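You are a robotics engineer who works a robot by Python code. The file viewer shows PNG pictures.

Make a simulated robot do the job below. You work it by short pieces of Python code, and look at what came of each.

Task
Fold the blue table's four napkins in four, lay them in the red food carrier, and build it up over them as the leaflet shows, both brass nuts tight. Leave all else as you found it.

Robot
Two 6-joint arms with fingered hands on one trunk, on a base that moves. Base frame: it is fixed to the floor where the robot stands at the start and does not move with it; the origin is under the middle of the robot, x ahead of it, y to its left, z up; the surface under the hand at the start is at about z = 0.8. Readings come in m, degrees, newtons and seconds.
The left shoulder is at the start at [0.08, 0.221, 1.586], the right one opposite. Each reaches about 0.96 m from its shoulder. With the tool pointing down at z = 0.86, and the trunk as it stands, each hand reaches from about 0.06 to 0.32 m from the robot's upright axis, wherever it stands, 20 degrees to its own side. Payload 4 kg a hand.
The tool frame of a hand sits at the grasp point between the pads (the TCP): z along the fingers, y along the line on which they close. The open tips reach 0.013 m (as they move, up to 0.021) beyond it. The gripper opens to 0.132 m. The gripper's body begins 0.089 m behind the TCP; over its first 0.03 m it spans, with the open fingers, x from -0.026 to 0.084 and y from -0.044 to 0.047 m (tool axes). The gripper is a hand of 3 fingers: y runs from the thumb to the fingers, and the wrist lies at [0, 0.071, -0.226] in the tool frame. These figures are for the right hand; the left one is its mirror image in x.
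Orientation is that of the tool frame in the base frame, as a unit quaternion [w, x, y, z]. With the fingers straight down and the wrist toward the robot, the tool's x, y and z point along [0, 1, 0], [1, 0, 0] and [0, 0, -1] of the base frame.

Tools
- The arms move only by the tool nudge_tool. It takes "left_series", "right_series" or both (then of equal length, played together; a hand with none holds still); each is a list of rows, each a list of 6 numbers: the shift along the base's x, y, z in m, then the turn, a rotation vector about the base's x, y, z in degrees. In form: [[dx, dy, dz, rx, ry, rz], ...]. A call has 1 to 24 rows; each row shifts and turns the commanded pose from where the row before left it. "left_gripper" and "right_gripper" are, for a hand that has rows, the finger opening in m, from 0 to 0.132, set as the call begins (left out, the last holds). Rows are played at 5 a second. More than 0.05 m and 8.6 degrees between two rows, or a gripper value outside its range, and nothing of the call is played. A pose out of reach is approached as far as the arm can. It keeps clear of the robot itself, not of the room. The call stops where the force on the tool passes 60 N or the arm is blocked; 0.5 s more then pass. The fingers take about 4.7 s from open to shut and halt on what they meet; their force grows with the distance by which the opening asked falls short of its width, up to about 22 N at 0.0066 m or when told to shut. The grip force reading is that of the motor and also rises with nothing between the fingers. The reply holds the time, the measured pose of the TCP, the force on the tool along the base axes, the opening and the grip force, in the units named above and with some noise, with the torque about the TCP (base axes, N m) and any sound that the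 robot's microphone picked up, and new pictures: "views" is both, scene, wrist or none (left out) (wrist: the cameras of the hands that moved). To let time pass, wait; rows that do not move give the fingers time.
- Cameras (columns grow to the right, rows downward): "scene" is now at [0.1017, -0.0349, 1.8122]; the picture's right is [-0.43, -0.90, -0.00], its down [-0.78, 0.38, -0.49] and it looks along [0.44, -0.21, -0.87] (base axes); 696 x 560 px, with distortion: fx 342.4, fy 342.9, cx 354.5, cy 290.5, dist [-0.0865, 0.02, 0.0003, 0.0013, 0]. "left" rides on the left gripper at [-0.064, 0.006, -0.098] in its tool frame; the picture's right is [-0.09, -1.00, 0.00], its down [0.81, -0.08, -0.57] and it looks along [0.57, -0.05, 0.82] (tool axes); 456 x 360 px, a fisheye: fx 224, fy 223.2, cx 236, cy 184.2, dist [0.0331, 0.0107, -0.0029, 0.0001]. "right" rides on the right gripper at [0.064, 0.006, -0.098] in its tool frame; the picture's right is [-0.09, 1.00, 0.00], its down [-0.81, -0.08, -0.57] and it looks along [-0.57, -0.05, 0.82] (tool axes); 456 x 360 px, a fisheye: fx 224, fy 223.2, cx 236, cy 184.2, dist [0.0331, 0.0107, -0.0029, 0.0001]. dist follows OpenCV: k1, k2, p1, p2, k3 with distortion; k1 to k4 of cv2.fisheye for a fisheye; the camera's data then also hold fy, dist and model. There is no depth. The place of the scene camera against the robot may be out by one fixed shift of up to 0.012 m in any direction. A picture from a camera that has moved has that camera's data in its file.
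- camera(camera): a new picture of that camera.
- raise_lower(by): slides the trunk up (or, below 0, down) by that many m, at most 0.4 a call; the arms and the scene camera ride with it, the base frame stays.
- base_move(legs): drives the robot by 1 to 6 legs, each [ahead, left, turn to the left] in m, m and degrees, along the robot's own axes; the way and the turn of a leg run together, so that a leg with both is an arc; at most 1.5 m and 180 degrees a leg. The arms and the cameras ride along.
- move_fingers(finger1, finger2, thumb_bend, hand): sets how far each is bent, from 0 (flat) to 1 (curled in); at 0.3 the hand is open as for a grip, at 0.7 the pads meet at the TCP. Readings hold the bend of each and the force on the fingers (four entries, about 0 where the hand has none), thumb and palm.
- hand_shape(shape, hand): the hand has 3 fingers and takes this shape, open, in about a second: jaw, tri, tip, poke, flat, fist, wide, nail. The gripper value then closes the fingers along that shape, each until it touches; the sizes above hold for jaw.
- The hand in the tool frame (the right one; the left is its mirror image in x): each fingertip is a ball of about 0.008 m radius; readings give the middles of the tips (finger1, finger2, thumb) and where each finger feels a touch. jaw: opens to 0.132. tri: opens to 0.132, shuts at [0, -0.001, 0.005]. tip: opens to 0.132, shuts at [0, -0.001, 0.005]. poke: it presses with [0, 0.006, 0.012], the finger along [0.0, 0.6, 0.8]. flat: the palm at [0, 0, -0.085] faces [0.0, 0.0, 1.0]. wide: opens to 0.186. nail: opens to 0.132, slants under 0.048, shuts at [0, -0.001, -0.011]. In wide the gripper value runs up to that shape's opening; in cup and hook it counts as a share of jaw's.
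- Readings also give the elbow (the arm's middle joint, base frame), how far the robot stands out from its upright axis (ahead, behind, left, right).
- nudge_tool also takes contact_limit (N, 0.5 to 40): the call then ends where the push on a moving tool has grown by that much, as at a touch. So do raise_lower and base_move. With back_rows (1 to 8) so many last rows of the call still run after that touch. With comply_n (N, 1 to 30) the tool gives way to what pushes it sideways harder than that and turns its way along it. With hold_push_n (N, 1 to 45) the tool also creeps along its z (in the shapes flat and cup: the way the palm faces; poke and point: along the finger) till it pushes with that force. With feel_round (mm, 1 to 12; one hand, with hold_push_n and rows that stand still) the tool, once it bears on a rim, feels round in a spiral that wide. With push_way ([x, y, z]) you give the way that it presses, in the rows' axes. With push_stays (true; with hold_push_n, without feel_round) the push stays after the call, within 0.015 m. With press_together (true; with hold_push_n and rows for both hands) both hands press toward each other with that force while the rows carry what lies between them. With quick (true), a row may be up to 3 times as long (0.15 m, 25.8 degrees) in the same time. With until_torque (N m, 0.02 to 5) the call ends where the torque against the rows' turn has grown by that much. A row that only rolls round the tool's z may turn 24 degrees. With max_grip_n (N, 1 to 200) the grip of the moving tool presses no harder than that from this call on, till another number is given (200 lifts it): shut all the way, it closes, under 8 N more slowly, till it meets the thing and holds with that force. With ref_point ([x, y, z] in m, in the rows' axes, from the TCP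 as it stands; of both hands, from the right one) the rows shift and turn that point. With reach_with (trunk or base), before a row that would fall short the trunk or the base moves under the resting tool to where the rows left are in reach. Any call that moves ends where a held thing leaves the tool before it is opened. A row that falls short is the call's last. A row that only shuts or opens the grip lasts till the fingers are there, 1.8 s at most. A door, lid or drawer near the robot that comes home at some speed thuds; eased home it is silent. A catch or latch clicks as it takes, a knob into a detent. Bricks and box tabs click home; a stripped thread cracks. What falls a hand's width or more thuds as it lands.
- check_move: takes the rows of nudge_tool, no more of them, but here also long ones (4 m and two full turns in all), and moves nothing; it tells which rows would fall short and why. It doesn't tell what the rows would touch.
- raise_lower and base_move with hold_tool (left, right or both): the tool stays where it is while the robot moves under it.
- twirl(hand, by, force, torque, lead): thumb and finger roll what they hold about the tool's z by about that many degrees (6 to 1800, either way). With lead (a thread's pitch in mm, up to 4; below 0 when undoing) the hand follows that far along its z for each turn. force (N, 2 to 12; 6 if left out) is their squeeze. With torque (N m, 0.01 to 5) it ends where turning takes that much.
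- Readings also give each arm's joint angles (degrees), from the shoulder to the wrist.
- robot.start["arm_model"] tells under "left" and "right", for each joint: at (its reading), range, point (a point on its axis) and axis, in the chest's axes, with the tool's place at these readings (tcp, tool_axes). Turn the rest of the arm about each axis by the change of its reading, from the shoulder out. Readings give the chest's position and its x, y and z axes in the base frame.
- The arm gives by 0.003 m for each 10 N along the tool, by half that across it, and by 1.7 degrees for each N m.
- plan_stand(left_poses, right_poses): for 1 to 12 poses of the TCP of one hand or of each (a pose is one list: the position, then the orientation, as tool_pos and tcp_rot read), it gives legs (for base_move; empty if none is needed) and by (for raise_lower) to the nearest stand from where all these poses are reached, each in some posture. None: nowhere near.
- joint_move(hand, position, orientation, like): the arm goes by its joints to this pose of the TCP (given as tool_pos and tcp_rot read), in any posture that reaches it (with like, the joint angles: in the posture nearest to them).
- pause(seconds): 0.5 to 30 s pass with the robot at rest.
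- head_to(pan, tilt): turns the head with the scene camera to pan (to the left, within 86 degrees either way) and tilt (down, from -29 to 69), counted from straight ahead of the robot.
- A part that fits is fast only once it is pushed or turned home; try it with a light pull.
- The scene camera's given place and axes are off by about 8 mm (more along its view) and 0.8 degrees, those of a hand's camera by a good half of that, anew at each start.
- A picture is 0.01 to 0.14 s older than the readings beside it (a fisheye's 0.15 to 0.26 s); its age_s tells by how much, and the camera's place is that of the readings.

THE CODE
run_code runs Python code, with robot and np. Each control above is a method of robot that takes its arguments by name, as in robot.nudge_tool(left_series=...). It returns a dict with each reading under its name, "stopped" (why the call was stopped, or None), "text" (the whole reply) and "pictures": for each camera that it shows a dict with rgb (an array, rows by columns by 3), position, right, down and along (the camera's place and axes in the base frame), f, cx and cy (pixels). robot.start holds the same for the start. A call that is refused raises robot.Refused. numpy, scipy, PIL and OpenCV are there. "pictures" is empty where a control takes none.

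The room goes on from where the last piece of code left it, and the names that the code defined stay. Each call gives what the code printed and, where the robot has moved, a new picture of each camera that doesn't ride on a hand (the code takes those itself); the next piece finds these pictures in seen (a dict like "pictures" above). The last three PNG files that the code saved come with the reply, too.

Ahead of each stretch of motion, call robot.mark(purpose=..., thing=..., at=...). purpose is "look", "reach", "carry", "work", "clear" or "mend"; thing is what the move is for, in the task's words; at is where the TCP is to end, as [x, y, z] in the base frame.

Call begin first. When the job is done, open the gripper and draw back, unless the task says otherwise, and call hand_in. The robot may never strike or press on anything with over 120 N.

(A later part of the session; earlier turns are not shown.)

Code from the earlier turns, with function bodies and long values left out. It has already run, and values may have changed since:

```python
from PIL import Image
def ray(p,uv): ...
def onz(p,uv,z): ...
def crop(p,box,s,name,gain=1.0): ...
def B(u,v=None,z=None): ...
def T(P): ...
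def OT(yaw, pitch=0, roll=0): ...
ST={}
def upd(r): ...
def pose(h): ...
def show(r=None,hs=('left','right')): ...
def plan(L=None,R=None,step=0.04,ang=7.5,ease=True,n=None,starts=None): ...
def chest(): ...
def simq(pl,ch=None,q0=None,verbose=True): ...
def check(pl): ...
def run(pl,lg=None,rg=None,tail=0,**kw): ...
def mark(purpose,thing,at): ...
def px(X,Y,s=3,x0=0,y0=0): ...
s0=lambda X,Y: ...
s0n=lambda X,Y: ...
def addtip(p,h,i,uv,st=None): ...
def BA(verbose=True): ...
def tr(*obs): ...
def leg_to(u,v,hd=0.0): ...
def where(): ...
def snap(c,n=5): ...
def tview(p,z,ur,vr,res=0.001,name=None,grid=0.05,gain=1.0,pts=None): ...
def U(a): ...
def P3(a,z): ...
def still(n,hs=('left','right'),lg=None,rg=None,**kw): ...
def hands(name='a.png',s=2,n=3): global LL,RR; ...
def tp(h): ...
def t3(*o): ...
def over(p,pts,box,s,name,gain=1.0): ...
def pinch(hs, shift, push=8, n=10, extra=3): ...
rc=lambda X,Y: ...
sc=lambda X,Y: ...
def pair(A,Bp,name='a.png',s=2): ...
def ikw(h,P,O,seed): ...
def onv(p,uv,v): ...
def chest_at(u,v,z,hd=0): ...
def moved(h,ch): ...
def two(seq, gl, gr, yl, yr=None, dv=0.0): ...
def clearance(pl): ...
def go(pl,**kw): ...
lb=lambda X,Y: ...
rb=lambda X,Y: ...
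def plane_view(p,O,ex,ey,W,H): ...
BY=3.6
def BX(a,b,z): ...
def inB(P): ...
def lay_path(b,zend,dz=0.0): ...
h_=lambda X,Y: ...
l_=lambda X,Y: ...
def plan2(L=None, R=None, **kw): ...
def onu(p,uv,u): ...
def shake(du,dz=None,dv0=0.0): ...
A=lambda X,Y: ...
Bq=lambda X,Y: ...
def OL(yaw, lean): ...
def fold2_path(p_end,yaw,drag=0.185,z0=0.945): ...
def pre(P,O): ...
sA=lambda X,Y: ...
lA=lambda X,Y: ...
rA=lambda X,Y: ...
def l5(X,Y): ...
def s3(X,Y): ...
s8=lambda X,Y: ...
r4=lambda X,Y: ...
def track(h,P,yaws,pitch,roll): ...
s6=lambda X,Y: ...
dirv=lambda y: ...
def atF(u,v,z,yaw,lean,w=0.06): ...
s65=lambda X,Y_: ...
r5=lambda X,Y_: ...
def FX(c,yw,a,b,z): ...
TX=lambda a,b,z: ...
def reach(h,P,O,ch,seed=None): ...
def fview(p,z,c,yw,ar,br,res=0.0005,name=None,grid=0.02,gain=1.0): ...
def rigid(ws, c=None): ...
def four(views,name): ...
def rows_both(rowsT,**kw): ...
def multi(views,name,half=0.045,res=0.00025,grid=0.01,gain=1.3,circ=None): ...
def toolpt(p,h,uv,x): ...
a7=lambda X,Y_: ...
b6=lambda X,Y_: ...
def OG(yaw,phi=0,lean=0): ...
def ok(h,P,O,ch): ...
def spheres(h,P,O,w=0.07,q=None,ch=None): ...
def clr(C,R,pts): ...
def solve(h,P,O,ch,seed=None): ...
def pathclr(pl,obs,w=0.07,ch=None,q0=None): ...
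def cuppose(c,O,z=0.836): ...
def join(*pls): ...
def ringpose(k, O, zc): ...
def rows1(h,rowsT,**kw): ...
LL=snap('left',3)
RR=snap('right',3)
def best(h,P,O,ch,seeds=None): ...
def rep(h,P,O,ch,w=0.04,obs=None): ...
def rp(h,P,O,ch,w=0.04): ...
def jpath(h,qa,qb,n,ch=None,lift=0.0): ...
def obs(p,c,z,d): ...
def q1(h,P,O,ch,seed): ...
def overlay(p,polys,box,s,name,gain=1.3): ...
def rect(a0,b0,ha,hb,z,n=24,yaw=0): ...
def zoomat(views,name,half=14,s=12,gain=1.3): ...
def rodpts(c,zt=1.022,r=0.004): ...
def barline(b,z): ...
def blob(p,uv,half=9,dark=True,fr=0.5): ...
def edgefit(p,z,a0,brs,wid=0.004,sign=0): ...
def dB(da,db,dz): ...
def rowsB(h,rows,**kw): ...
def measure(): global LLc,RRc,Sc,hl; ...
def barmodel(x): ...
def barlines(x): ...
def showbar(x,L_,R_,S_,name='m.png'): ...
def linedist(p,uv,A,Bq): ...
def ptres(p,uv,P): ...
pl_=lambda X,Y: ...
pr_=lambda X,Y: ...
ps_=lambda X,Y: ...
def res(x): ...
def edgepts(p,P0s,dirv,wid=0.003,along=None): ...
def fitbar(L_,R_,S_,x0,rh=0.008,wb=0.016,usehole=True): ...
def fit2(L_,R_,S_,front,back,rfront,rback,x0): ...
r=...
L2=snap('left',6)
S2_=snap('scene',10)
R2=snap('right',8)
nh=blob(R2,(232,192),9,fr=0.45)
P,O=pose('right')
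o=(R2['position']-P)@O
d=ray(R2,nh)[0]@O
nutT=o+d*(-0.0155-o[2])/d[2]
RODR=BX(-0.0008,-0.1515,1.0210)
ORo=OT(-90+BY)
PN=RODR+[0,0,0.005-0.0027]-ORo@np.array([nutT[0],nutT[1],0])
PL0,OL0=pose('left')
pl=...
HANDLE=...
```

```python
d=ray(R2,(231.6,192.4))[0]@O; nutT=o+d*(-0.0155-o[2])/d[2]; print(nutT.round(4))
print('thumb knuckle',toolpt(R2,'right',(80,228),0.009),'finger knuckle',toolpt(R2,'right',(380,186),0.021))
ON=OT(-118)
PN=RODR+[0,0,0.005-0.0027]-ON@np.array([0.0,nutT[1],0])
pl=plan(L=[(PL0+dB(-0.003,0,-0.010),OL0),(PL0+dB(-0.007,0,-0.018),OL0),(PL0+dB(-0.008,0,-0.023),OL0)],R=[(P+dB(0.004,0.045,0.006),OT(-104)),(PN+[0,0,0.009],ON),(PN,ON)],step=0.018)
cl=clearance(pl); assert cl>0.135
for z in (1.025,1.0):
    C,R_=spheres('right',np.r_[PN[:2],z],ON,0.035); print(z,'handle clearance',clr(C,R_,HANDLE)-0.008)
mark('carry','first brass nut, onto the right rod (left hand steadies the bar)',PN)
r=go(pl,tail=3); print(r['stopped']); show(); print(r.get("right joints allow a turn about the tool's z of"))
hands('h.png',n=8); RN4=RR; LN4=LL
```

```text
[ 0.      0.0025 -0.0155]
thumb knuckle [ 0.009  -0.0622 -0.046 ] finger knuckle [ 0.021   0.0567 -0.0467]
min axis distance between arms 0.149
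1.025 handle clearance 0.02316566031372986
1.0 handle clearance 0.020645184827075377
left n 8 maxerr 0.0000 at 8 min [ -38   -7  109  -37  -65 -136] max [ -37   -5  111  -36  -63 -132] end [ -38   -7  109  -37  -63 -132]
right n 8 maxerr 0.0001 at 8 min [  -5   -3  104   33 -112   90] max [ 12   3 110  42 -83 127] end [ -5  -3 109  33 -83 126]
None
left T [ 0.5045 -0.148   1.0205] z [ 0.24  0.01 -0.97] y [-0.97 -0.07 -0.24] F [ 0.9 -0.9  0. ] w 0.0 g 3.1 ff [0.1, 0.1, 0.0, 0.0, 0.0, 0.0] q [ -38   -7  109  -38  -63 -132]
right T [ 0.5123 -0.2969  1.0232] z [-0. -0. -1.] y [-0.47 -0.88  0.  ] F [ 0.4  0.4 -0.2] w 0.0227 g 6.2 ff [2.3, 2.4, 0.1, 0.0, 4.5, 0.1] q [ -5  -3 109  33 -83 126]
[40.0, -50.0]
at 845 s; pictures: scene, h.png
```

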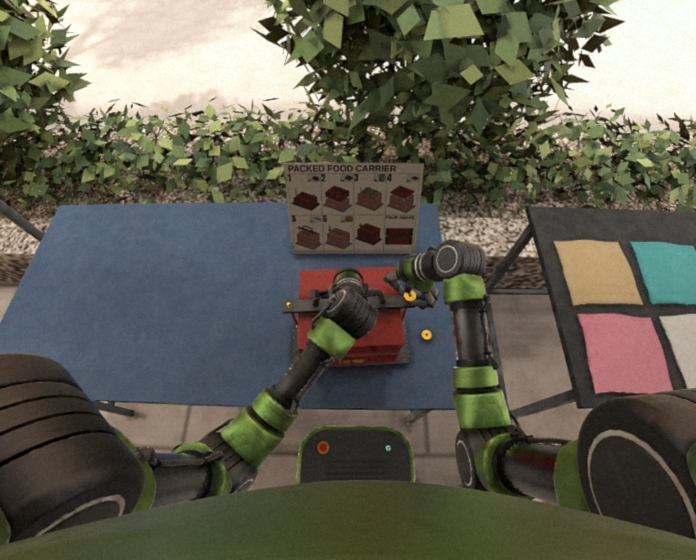

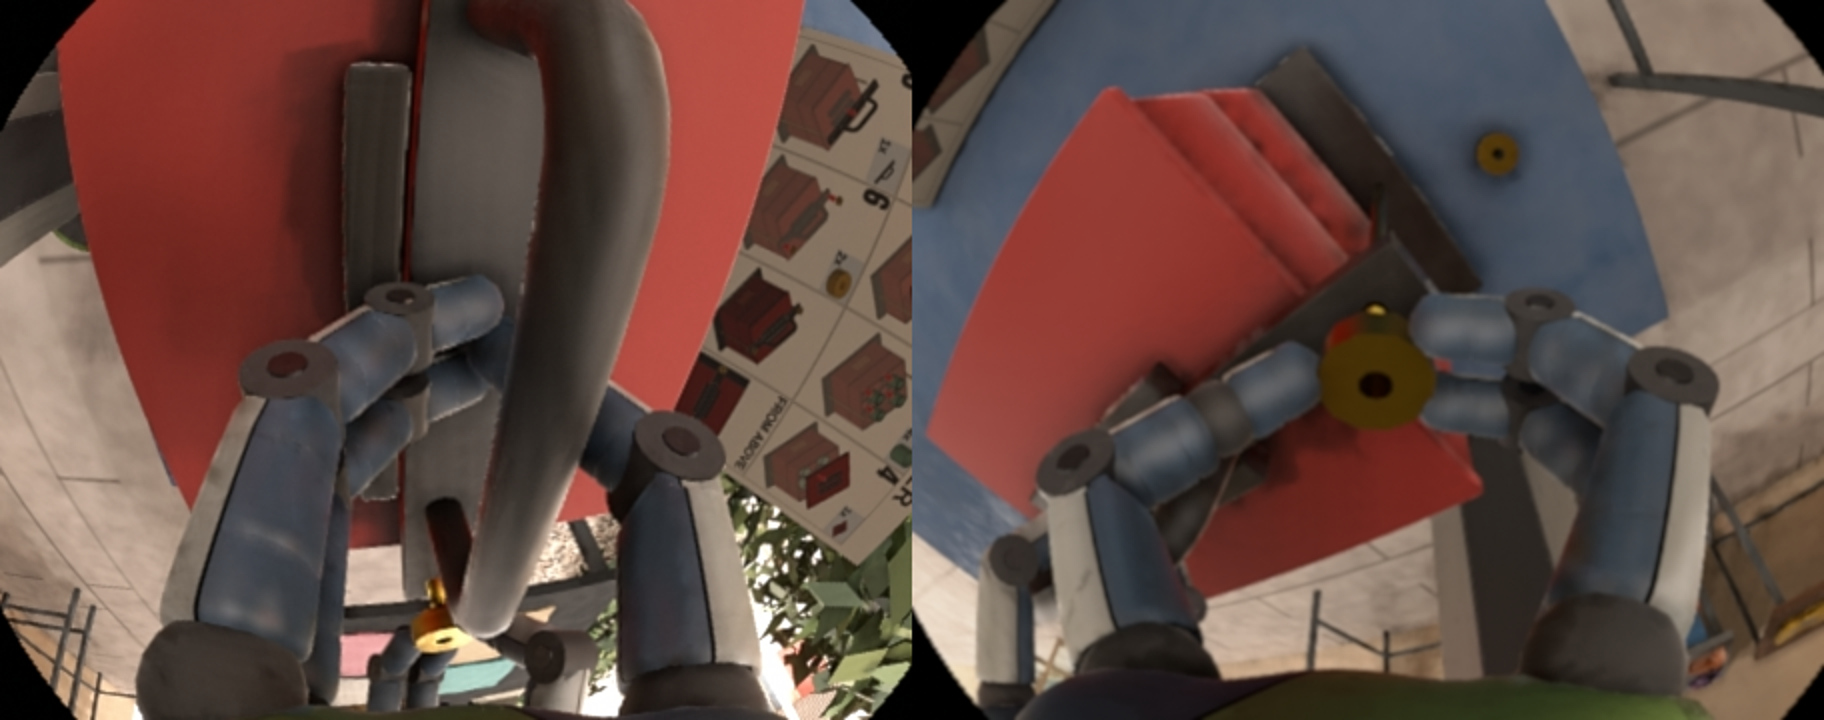

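```python
def nutpts(h='right'):
    P,O=pose(h); c=P+O@np.array([0,nutT[1],0]); th=np.linspace(0,2*np.pi,20,endpoint=False)
    top=[c+O@np.array([r*np.cos(t),r*np.sin(t),-0.0155]) for t in th for r in(0.0145,0.004)]
    ax=[c+O@np.array([s*0.004*np.sin(0),s*0.004,z]) for z in np.arange(0.002,0.0225,0.002) for s in(-1,1)]
    dz=1.002-c[2]; base=[c+[0.004*np.cos(t),0.004*np.sin(t),dz] for t in th]
    low=[c+[0,0,z-c[2]] for z in np.arange(0.82,0.99,0.02)]
    return [(np.array(top),'cyan'),(np.array(base),'lime'),(np.array(low),'yellow')]
a=overlay(RN4,nutpts(),np.array([195,85,275,220]),7,None,1.6); b=overlay(LN4,nutpts(),np.array([195,275,250,335]),14,None,1.4)
im=Image.new('RGB',(a.width+b.width+10,a.height)); im.paste(a,(0,0)); im.paste(b,(a.width+10,0)); im.save('m.png')
print(inB(pose('right')[0]+pose('right')[1]@np.array([0,nutT[1],0])))
```

```text
[-0.00136328 -0.1512967   1.0232064 ]
at 845 s; pictures: m.png
```

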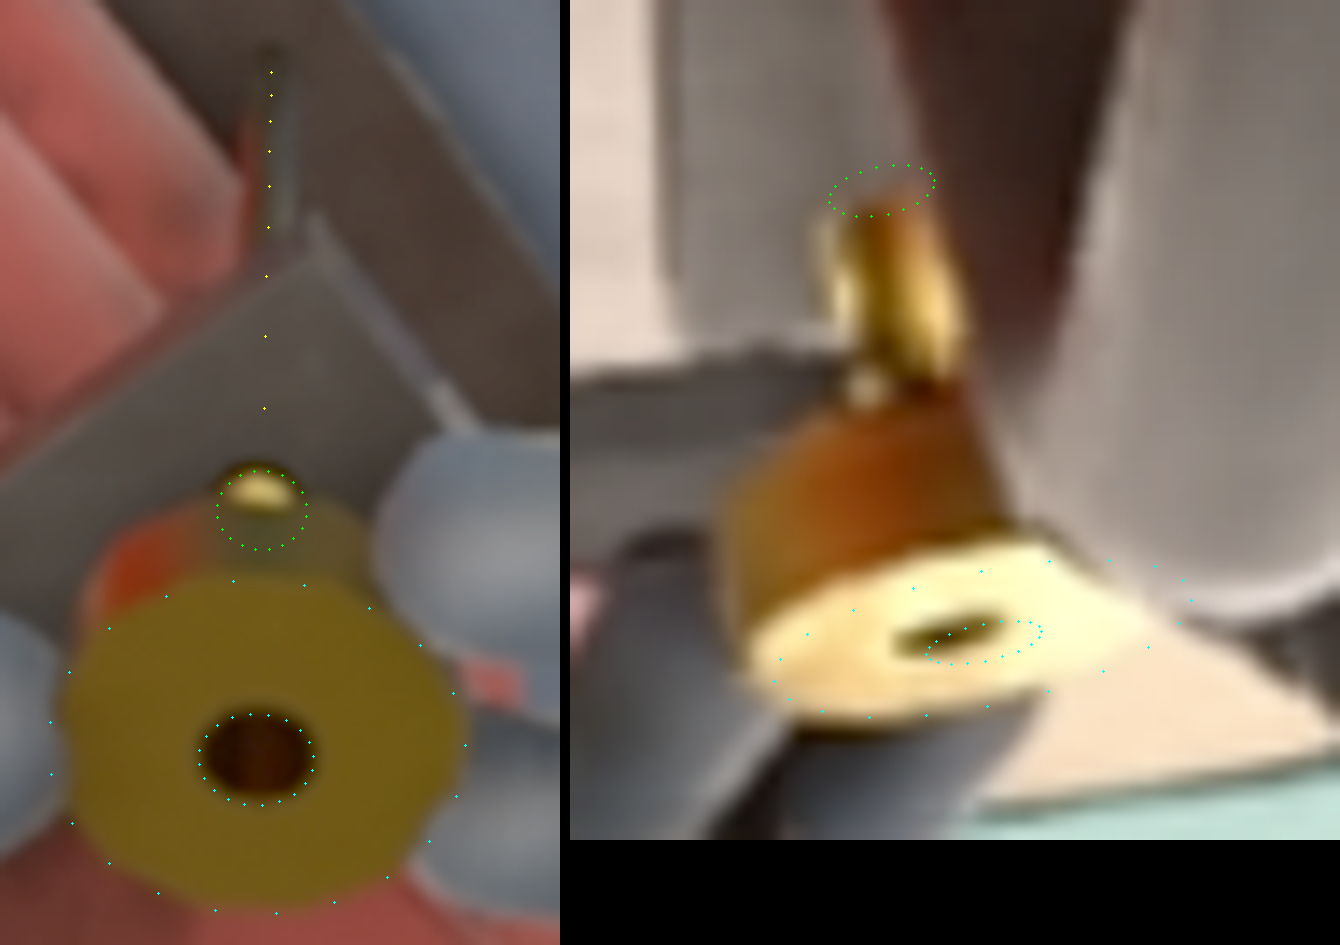

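```python
mark('work','hold the handle bar down',pose('left')[0]-[0,0,0.006])
r=still(8,hs=('left',),hold_push_n=10,push_way=[0,0,-1]); print(r['stopped']); show(hs=('left',)); print(T(ST['left_mean force']),r.get('left_touch'))
mark('carry','first brass nut, onto the right rod',pose('right')[0]-[0,0,0.007])
r=rowsB('right',[(0.001,0,-0.002),(0,0,-0.001),(0,0,0)]); show(hs=('right',))
r=still(8,hs=('right',),hold_push_n=3); print(r['stopped']); show(); print(T(ST['right_mean force']),T(ST['right_moment']),r.get('right_touch')); print([l for l in r['text'].split('\n') if 'sound' in l.lower() or 'heard' in l.lower() or 'click' in l.lower()])
RN5=snap('right',6); LN5=snap('left',6)
def shownut(R_,L_,name='m.png'):
    a=overlay(R_,nutpts(),np.array([185,125,285,225]),8,None,1.6); b=overlay(L_,nutpts(),np.array([190,275,250,335]),13,None,1.4)
    im=Image.new('RGB',(a.width+b.width+10,a.height)); im.paste(a,(0,0)); im.paste(b,(a.width+10,0)); im.save(name)
shownut(RN5,LN5)
```

```text
None
left T [ 0.5043 -0.1484  1.0177] z [ 0.24  0.01 -0.97] y [-0.97 -0.07 -0.24] F [ 0.7 -0.3 10. ] w 0.0 g 22.4 ff [0.1, 0.0, 0.0, 0.0, 0.1, 0.0] q [ -38   -7  109  -38  -62 -132]
[-0.91709484  0.40390228  7.88      ] None
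right T [ 0.5143 -0.2973  1.0207] z [-0. -0. -1.] y [-0.47 -0.88  0.  ] F [-1.2  1.1 -0.6] w 0.0227 g 5.9 ff [2.1, 2.6, 0.0, 0.0, 4.6, 0.0] q [ -5  -2 108  33 -83 126]
None
left T [ 0.5043 -0.1483  1.0177] z [ 0.24  0.01 -0.97] y [-0.97 -0.07 -0.24] F [ 1.1 -1.2  9.4] w 0.0 g 22.3 ff [0.0, 0.1, 0.1, 0.0, 0.1, 0.1] q [ -38   -7  109  -38  -62 -132]
right T [ 0.5139 -0.2969  1.0103] z [-0. -0. -1.] y [-0.47 -0.88  0.  ] F [-2.   1.9 -0.5] w 0.0224 g 5.0 ff [1.9, 3.1, 0.1, 0.1, 4.6, 0.0] q [ -5  -3 107  33 -82 125]
[-0.98246386  1.68948654 -0.94      ] [-0.1142341  -0.08631668  0.        ] [[0.006, 0.0139, -0.0111], [-0.0077, 0.0136, -0.0103], [-0.0002, -0.0126, -0.0128]]
[]
at 850 s; pictures: scene, m.png
```

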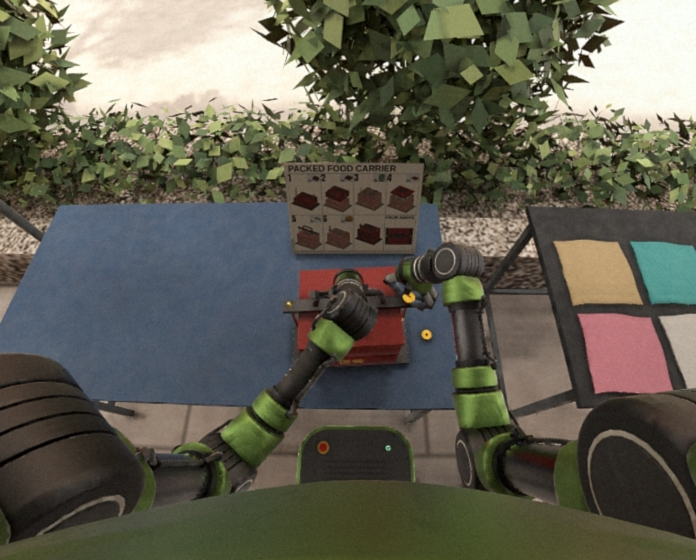

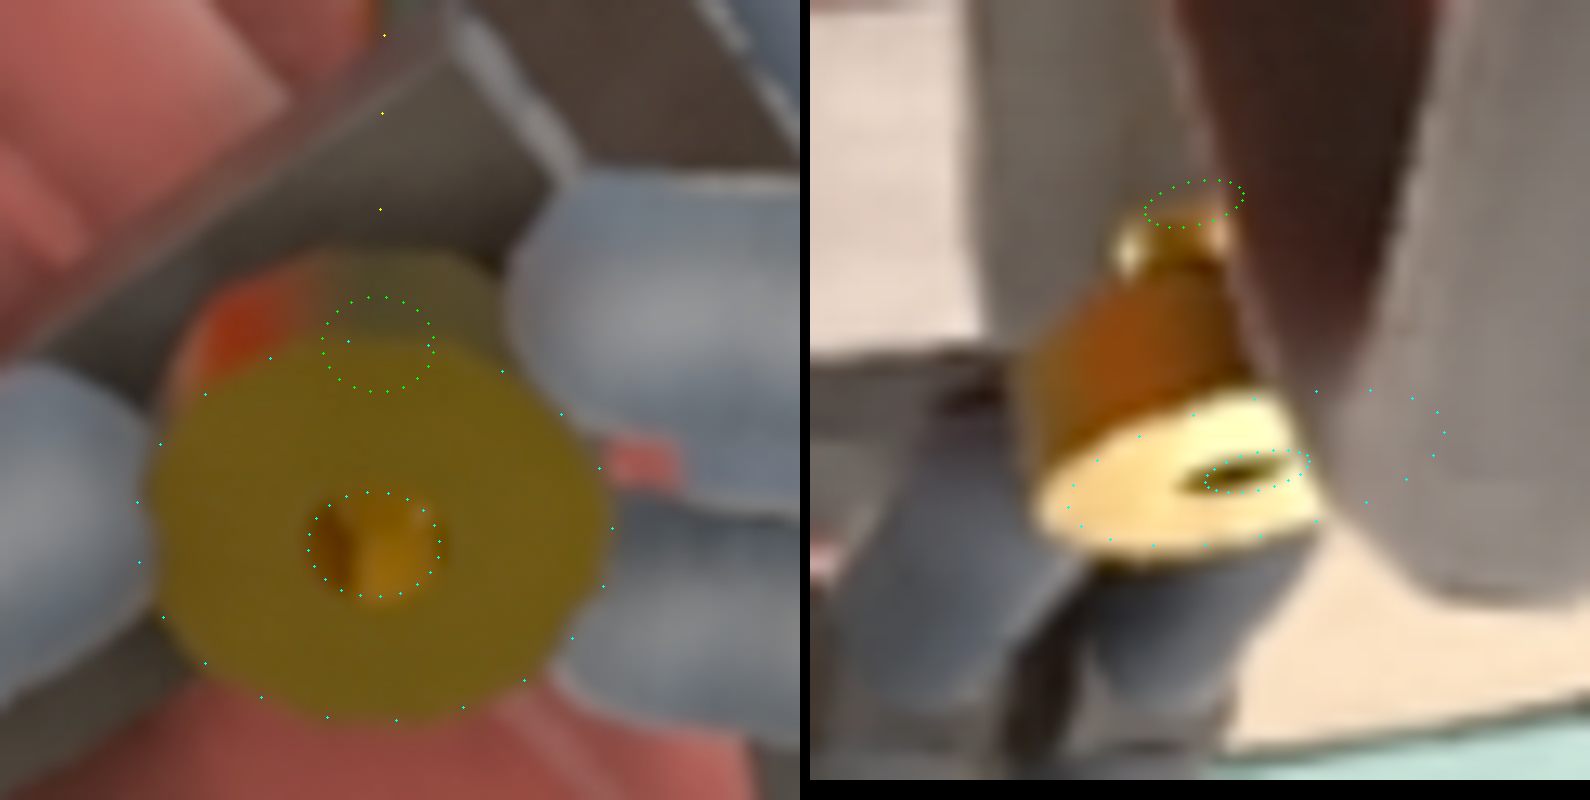

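```python
rr=[list(dB(-0.0009,0.0004,0))+[0,0,0]]+[[0]*6]*6
r=upd(robot.nudge_tool(right_series=rr,hold_push_n=3)); print(r['stopped']); show(hs=('right',)); print(T(ST['right_mean force']),T(ST['right_moment']),r.get('right_touch')); print([l for l in r['text'].split('\n') if 'sound' in l.lower() or 'heard' in l.lower() or 'click' in l.lower()])
RN5=snap('right',6); LN5=snap('left',6); shownut(RN5,LN5)
```

```text
None
right T [ 0.5135 -0.2968  1.0096] z [-0. -0. -1.] y [-0.47 -0.88  0.  ] F [0.5 1.5 2.6] w 0.0224 g 5.7 ff [2.9, 3.0, 0.1, 0.0, 6.1, 0.1] q [ -5  -3 107  33 -81 125]
[0.15986435 1.19140396 2.2       ] [-0.11636441 -0.07654623  0.01      ] [[0.0084, 0.0133, -0.0112], [-0.0083, 0.0135, -0.0112], [0.0011, -0.0128, -0.0116]]
[]
at 852 s; pictures: scene, m.png
```

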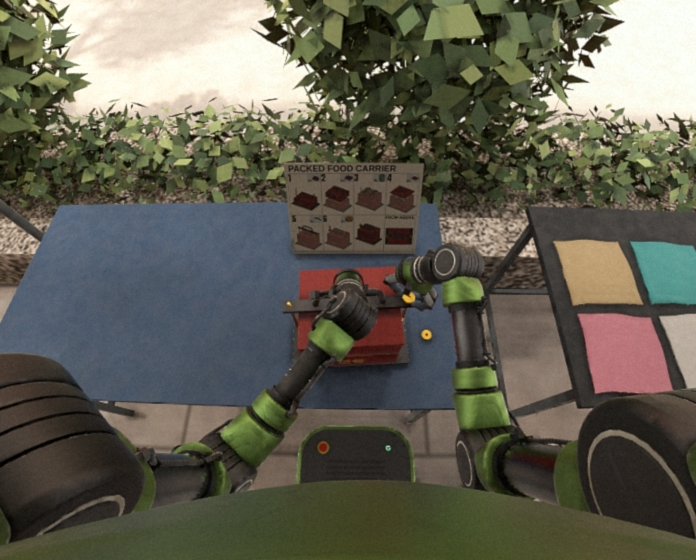

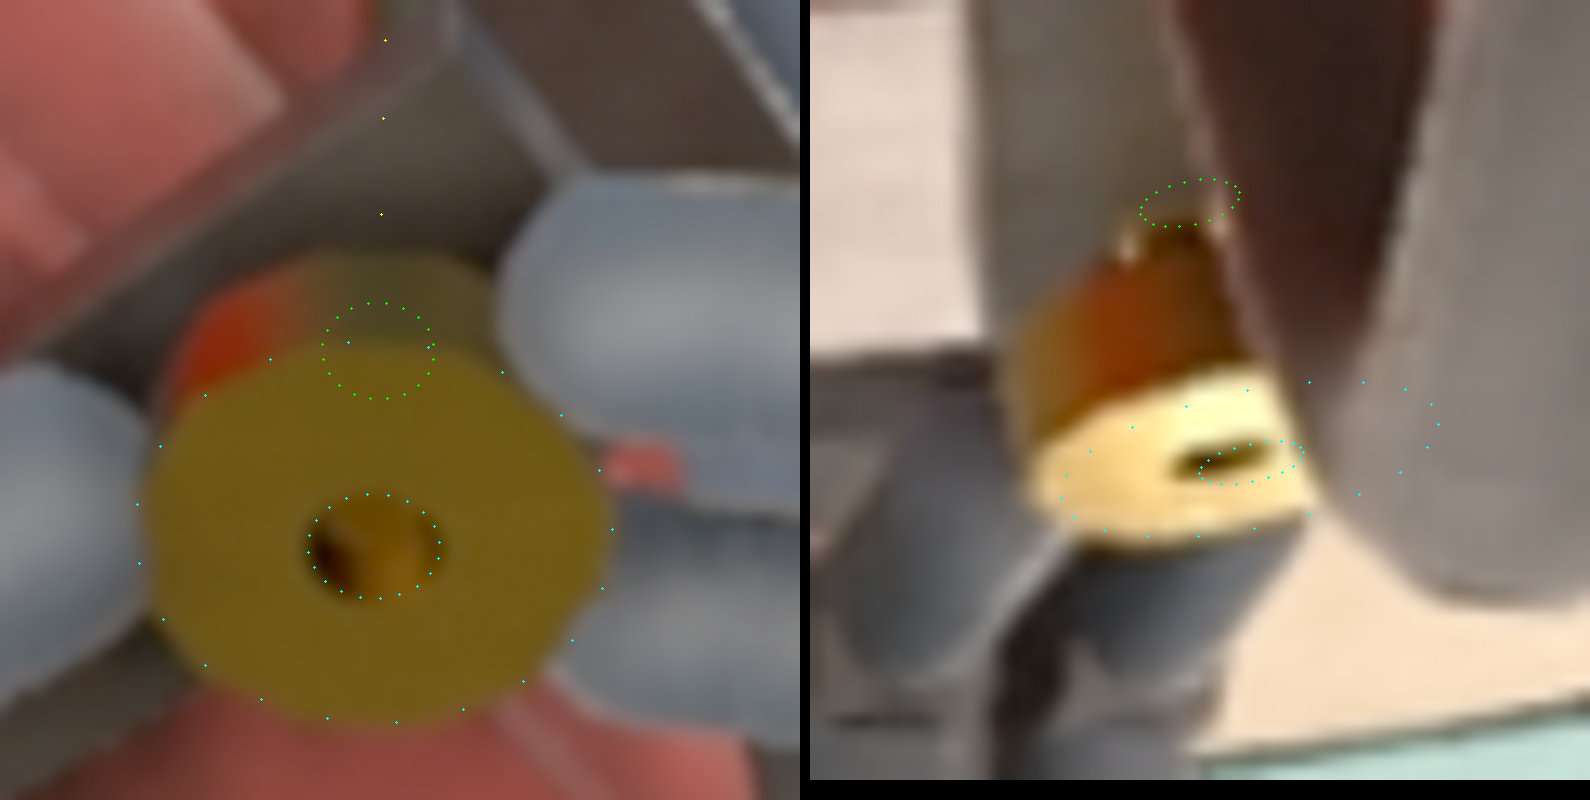

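```python
mark('work','screw down the first brass nut',pose('right')[0]-[0,0,0.009])
t0=ST['time_s']
r=upd(robot.twirl(hand='right',by=30,force=6,lead=1.25)); print(r['text'][:200]); print([l for l in r['text'].split('\n') if not l.startswith(('left_','right_','chest','head','trunk','robot x','stands'))]); show(hs=('right',)); print(ST['time_s']-t0,ST['right_fingertips'],ST['right_bend'])
RN6=snap('right',6); LN6=snap('left',6); shownut(RN6,LN6); pair(LN6,RN6,'h.png')
```

```text
time_s: 868.6
left_tool_pos: [0.4609, -0.2521, 1.0175]
left_tcp_rot: [0.079, -0.65, 0.75, -0.093]
left_ft_force: [-0.6, 0.3, 8.5]
left_mean force: [-0.13, 0.43, 8.47]
left_moment: [0.1, -0.02, 0.06]
l
['time_s: 868.6', 'fingers rolled: 30.0', 'strokes: 1']
right T [ 0.5146 -0.2979  1.0188] z [ 0.02  0.02 -1.  ] y [-0.46 -0.89 -0.03] F [ 0.2  1.2 -1.6] w 0.0775 g 0.0 ff [0.1, 0.0, 0.1, 0.0, 0.1, 0.1] q [ -4  -3 108  35 -82 124]
16.700000000000045 [[0.0122, 0.0468, 0.0049], [-0.0121, 0.0469, 0.0045], [-0.0004, -0.0472, 0.0041]] [0.46, 0.46, 0.46]
at 869 s; pictures: scene, m.png, h.png
```

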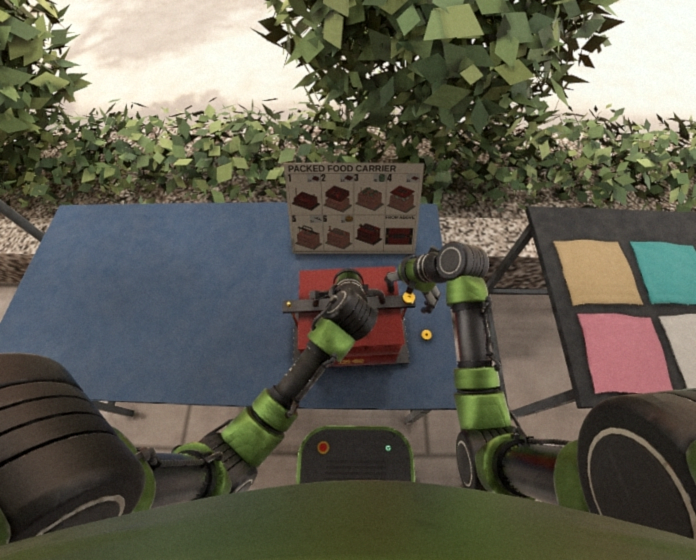

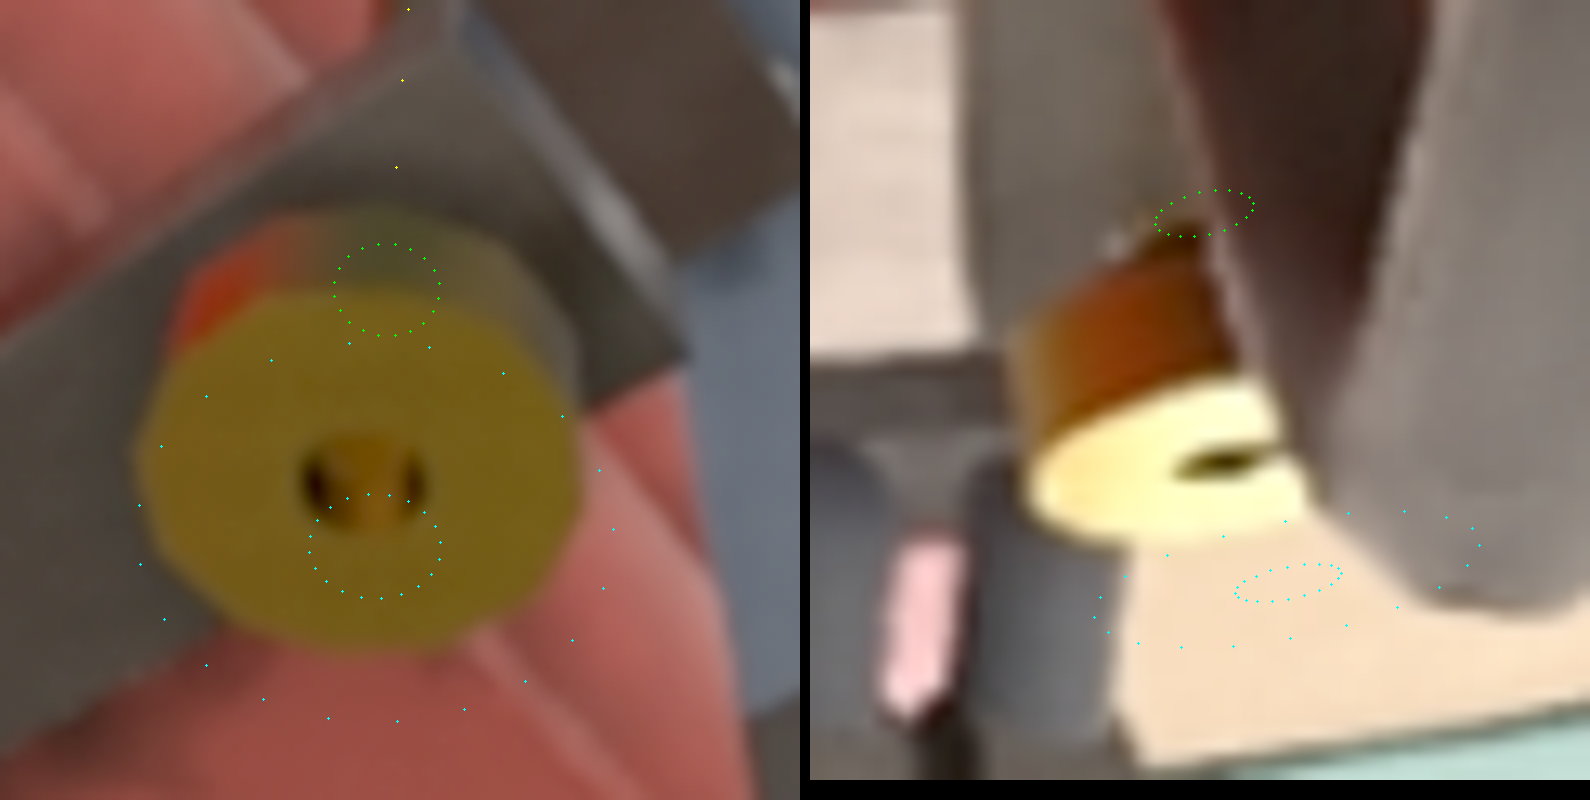

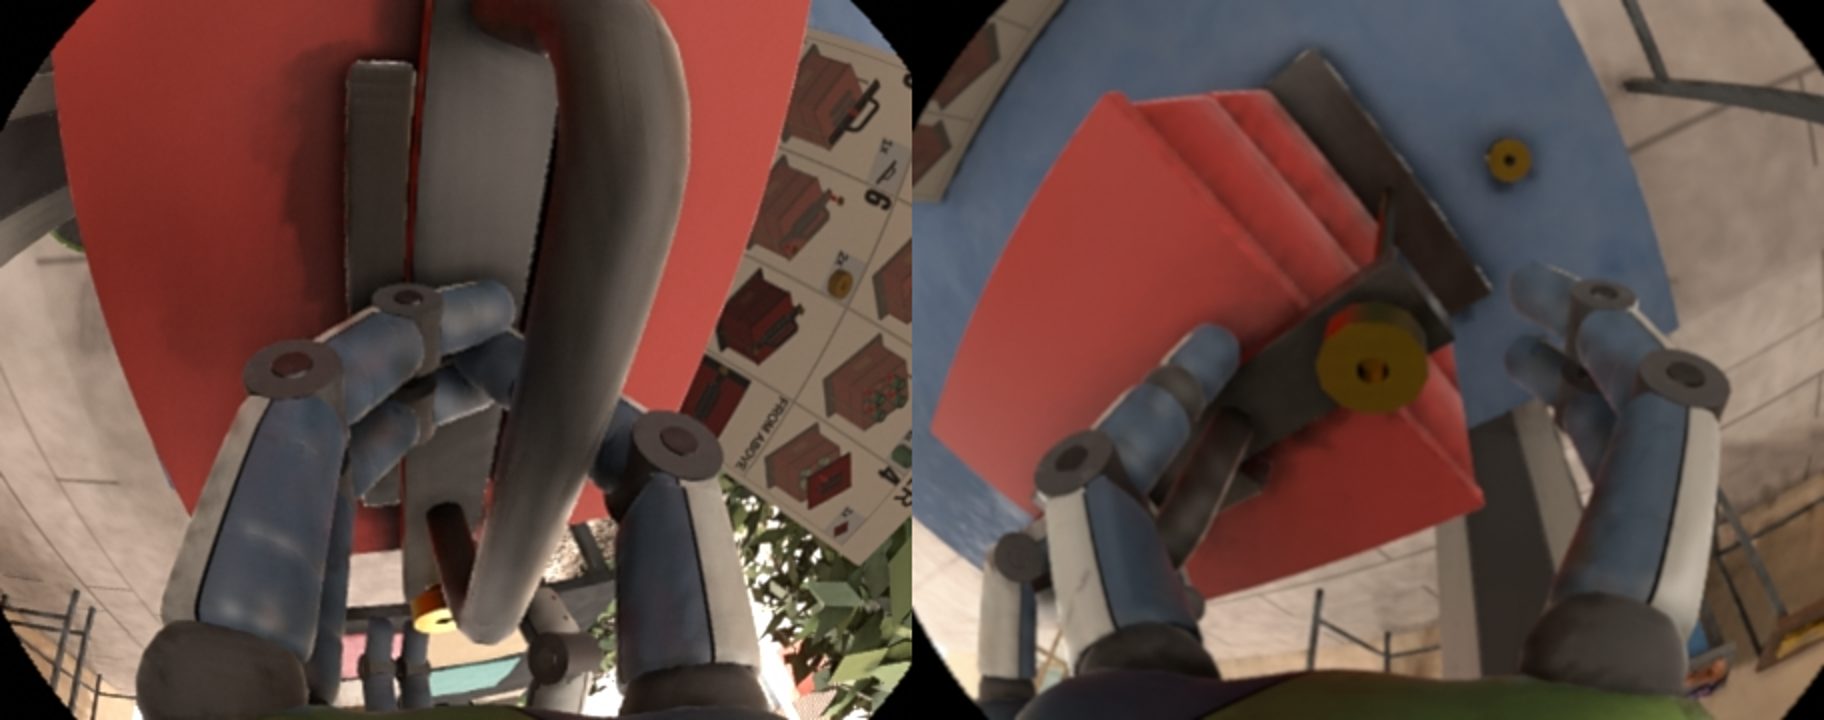

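```python
print(r['text'])
print('lid back',edgefit(LN6,0.992,0.108,[0.08,0.06,0.04,0.02])[1:],'front',edgefit(LN6,0.992,-0.110,[0.08,0.06,0.04,0.02,0])[1:])
print('lid back',edgefit(LN5,0.992,0.108,[0.08,0.06,0.04,0.02])[1:],'front',edgefit(LN5,0.992,-0.110,[0.08,0.06,0.04,0.02,0])[1:])
S5=snap('scene',8); crop(S5,(270,250,450,380),7,'m.png',1.4)
ch=chest()
for nm,Pz in (('R',BX(-0.001,-0.1515,1.005)),('L',BX(-0.001,0.149,1.005))):
    print(nm,'pos',{yw:q1('right',Pz,OT(yw),ch,[0,0,0,100,40,-90,90]) for yw in range(-20,-190,-15)})
    print(nm,'neg',{yw:q1('right',Pz,OT(yw),ch,[0,0,0,100,-30,-90,-110]) for yw in range(50,250,15)})
print('left hand at L',{yw:q1('left',BX(-0.001,0.149,1.005),OT(yw),ch,[0,0,0,100,-30,-90,-110]) for yw in range(-50,-220,-15)})
```

```text
time_s: 868.6
left_tool_pos: [0.4609, -0.2521, 1.0175]
left_tcp_rot: [0.079, -0.65, 0.75, -0.093]
left_ft_force: [-0.6, 0.3, 8.5]
left_mean force: [-0.13, 0.43, 8.47]
left_moment: [0.1, -0.02, 0.06]
left_width: 0.0
left_grip_force: 22.0
left_shape: jaw
left_bend: [0.74, 0.73, 0.74]
left_finger forces: [0.1, 0.0, 0.0, 0.1, 0.0, 0.0]
left_fingertips: [[-0.0117, -0.0003, 0.0028], [0.0122, 0.0001, 0.0026], [0.0006, -0.0021, 0.0008]]
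left_joint angles: [-38.4, -7.2, 0.0, 108.9, -37.9, -62.0, -131.8]
left_elbow: [0.121, 0.03, 1.187]
right_tool_pos: [0.4393, -0.4007, 1.0188]
right_tcp_rot: [-0.013, 0.941, -0.339, 0.006]
right_ft_force: [0.4, 1.1, -1.6]
right_mean force: [-0.33, 0.15, -0.12]
right_moment: [-0.15, 0.02, -0.02]
right_width: 0.0775
right_grip_force: 0.0
right_shape: nail
right_bend: [0.46, 0.46, 0.46]
right_finger forces: [0.1, 0.0, 0.1, 0.0, 0.1, 0.1]
right_fingertips: [[0.0122, 0.0468, 0.0049], [-0.0121, 0.0469, 0.0045], [-0.0004, -0.0472, 0.0041]]
right_joint angles: [-3.9, -2.9, 0.0, 108.4, 34.8, -82.3, 123.9]
right_elbow: [0.054, -0.412, 1.188]
trunk travel left (down, up): [-0.817, 0.023]
robot x, y, heading: [0.0018, -0.1773, -12.0]
stands out: [0.55, 0.29, 0.32, 0.3]
chest position: [0.0029, -0.1764, 1.564]
chest axes: [[0.9781, -0.2082, 0.0], [0.2082, 0.9781, 0.0], [0.0, -0.0001, 1.0]]
head pan, tilt: [0.0, 62.1]
fingers rolled: 30.0
strokes: 1
lid back (np.float64(-0.8), np.float64(0.108)) front (np.float64(0.06), np.float64(-0.1098))
lid back (np.float64(-1.17), np.float64(0.1076)) front (np.float64(-0.03), np.float64(-0.1101))
R pos {-20: None, -35: None, -50: None, -65: (-113, 82), -80: (-104, 93), -95: (-95, 105), -110: (-86, 117), -125: (-77, 131), -140: (-70, 147), -155: (-65, 165), -170: None, -185: None}
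R neg {50: None, 65: None, 80: None, 95: (-111, -84), 110: (-102, -96), 125: (-93, -107), 140: (-83, -120), 155: (-75, -134), 170: (-68, -151), 185: (-64, -169), 200: None, 215: None, 230: None, 245: None}
L pos {-20: (-109, 66), -35: (-102, 79), -50: (-94, 92), -65: (-86, 105), -80: (-78, 118), -95: (-70, 133), -110: (-64, 150), -125: (-60, 169), -140: None, -155: None, -170: None, -185: None}
L neg {50: None, 65: None, 80: None, 95: None, 110: (-110, -64), 125: (-104, -77), 140: (-96, -90), 155: (-88, -102), 170: (-79, -116), 185: (-71, -130), 200: (-65, -147), 215: (-61, -165), 230: None, 245: None}
left hand at L {-50: None, -65: None, -80: None, -95: (-108, -89), -110: (-99, -100), -125: (-90, -112), -140: (-81, -125), -155: (-72, -140), -170: (-66, -157), -185: None, -200: None, -215: None}
at 869 s; pictures: m.png
```

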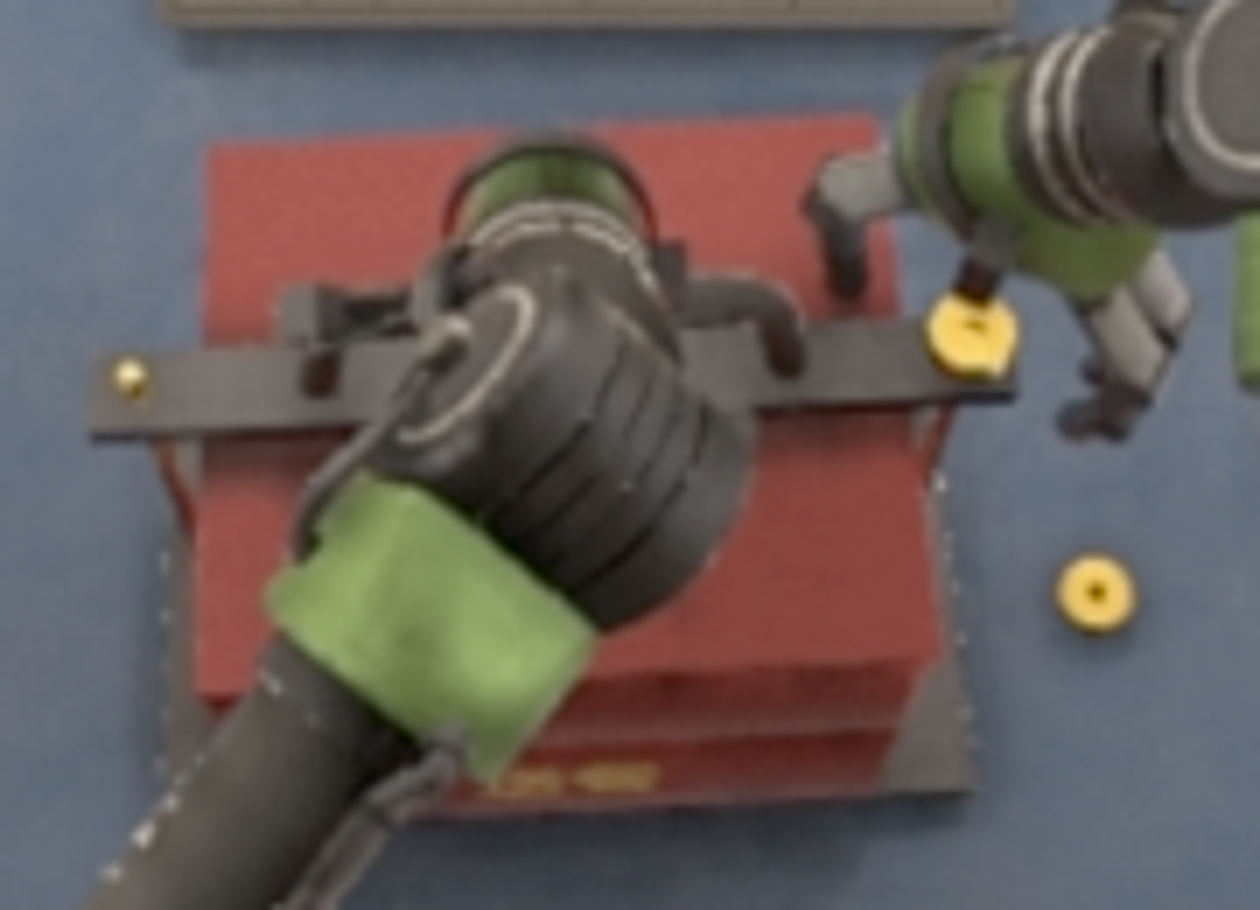

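```python
c=onz(RN6,px(365,483,8,185,125),1.0251)[0]; print('nut top centre',T(c).round(4),inB(c).round(4))
NC=B(0.5124,-0.2992,0)
P,O=pose('right')
ZG=1.0106
pl=plan(R=[(NC+[0,0,1.0185],OT(-112)),(NC+[0,0,ZG],OT(-108))],n=4,ease=False)
pl['right']['rows']=[[0]*6]+pl['right']['rows']
mark('work','screw down the first brass nut',NC+[0,0,ZG])
r=run(pl,rg=0.035,tail=2); print(r['stopped']); show(hs=('right',)); print(r.get("right joints allow a turn about the tool's z of"),ST['right_fingertips'],T(ST['right_moment']))
RN7=snap('right',6); LN7=snap('left',8); shownut(RN7,LN7); pair(LN7,RN7,'h.png')
print(robot.check_move(right_series=[[0,0,0,0,0,-18]]*3)['text'][:300])
```

```text
nut top centre [ 0.5124 -0.2987  1.0251] [-1.0000e-04 -1.5100e-01  1.0251e+00]
None
right T [ 0.5126 -0.2994  1.0108] z [ 0.01 -0.   -1.  ] y [-0.31 -0.95 -0.  ] F [-0.1  0.7 -0.8] w 0.0346 g 0.0 ff [0.1, 0.0, 0.0, 0.0, 0.0, 0.0] q [ -4  -2 106  36 -87 116]
[50.0, -40.0] [[0.0122, 0.0247, -0.0118], [-0.0116, 0.0261, -0.0099], [-0.0003, -0.0258, -0.0109]] [-0.10747501 -0.02343334 -0.01      ]
every row is in reach
right fingertips at the last pose, as now bent (base frame): [[0.413, -0.416, 1.022], [0.41, -0.392, 1.022], [0.463, -0.399, 1.022]]
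at 872 s; pictures: scene, m.png, h.png
```

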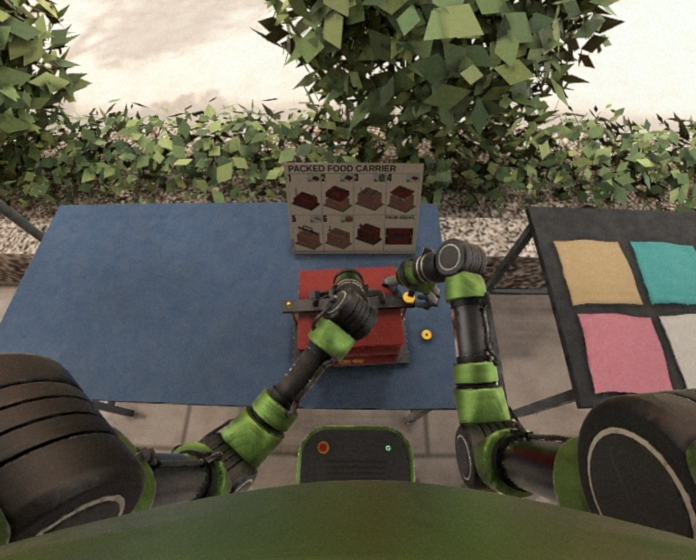

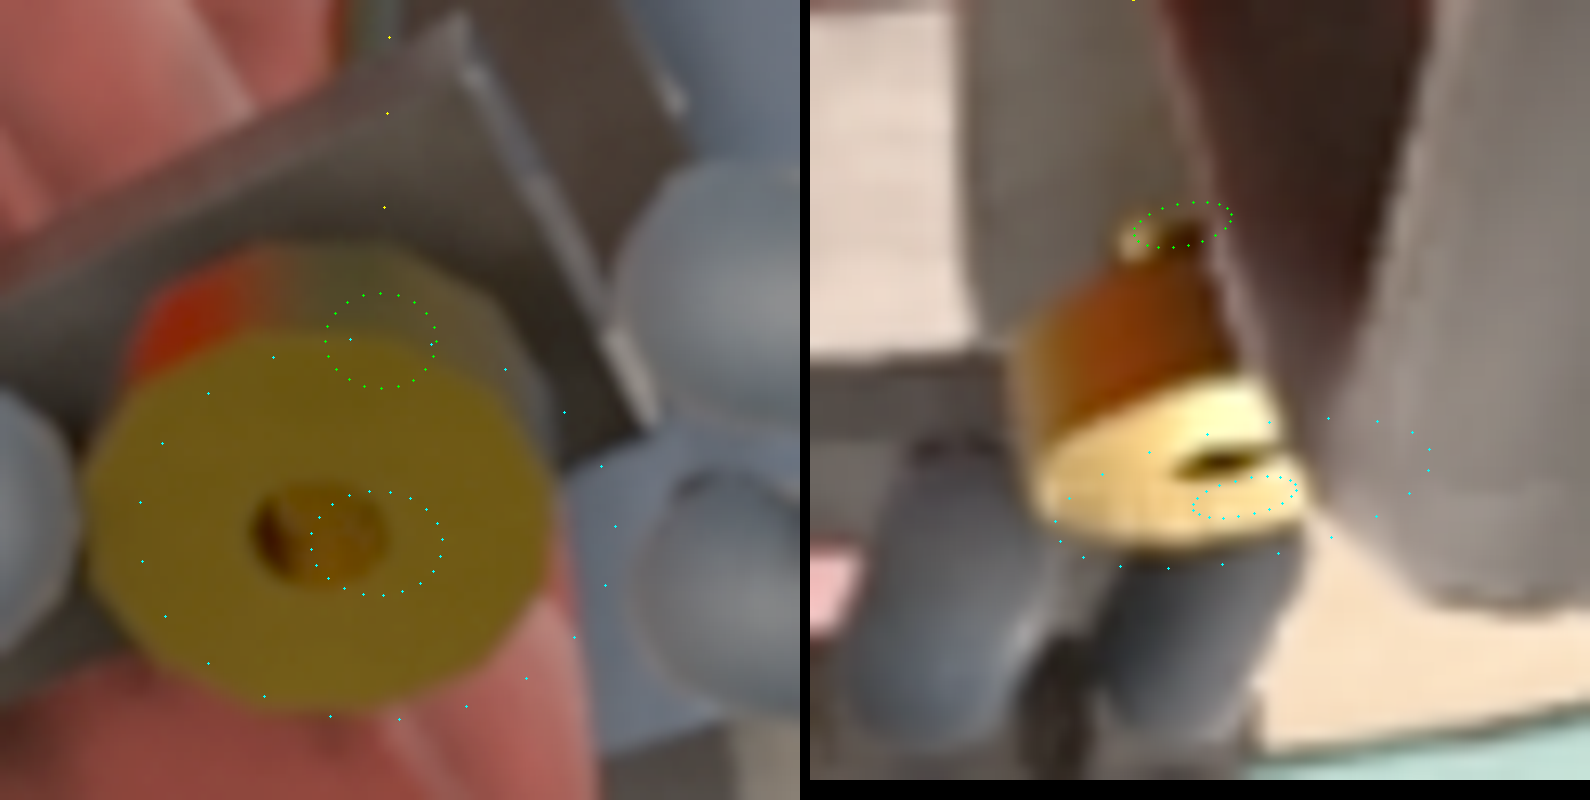

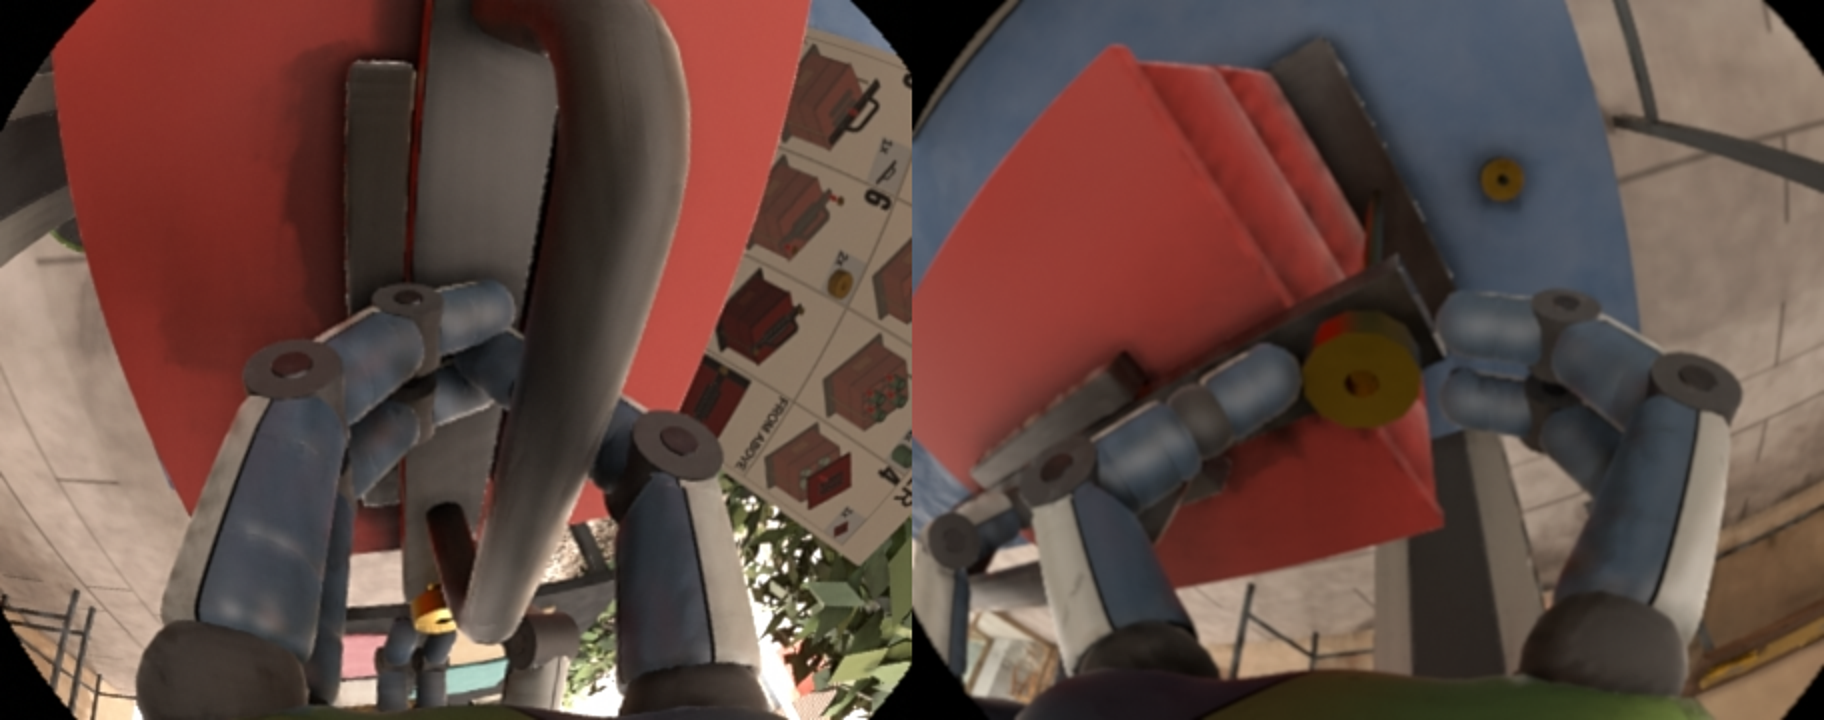

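```python
def yawof(h):
    y=T(pose(h)[1][:,1]); return np.degrees(np.arctan2(y[1],y[0]))
def extra(r): return [l for l in r['text'].split('\n') if not l.startswith(('time_s','left_','right_','chest','head','trunk','robot x','stands','left joints','right joints'))]
def brief(h,r,t0):
    print('%.1fs yaw %.1f'%(ST['time_s']-t0,yawof(h)),tp(h).round(4),'F',T(ST[h+'_ft_force']).round(1),'M',T(ST[h+'_moment']).round(2),'w',ST[h+'_width'],'ff',ST[h+'_finger forces'],'j7',ST[h+'_joint angles'][6],extra(r))
t0=ST['time_s']
r=upd(robot.nudge_tool(right_series=[[0]*6]+[[0,0,0,0,0,-18]]*3,right_gripper=0,max_grip_n=9,until_torque=0.15)); brief('right',r,t0)
RN8=snap('right',4)
t0=ST['time_s']; back=-108-yawof('right')
r=upd(robot.nudge_tool(right_series=[[0]*6]+[[0,0,0,0,0,back/3]]*3,right_gripper=0.035)); brief('right',r,t0)
RN9=snap('right',4); pair(RN8,RN9,'h.png')
```

```text
2.5s yaw -161.1 [ 0.5112 -0.3003  1.0099] F [-3.9  4.  -0.7] M [-0.24 -0.08  0.01] w 0.0216 ff [2.6, 6.1, 0.1, 0.0, 5.7, 0.0] j7 172.7 []
2.6s yaw -107.7 [ 0.5129 -0.3005  1.0104] F [-0.9  0.8 -0.7] M [-0.11 -0.14 -0.01] w 0.0354 ff [0.0, 0.0, 0.0, 0.0, 0.0, 0.0] j7 115.2 []
at 877 s; pictures: scene, h.png
```

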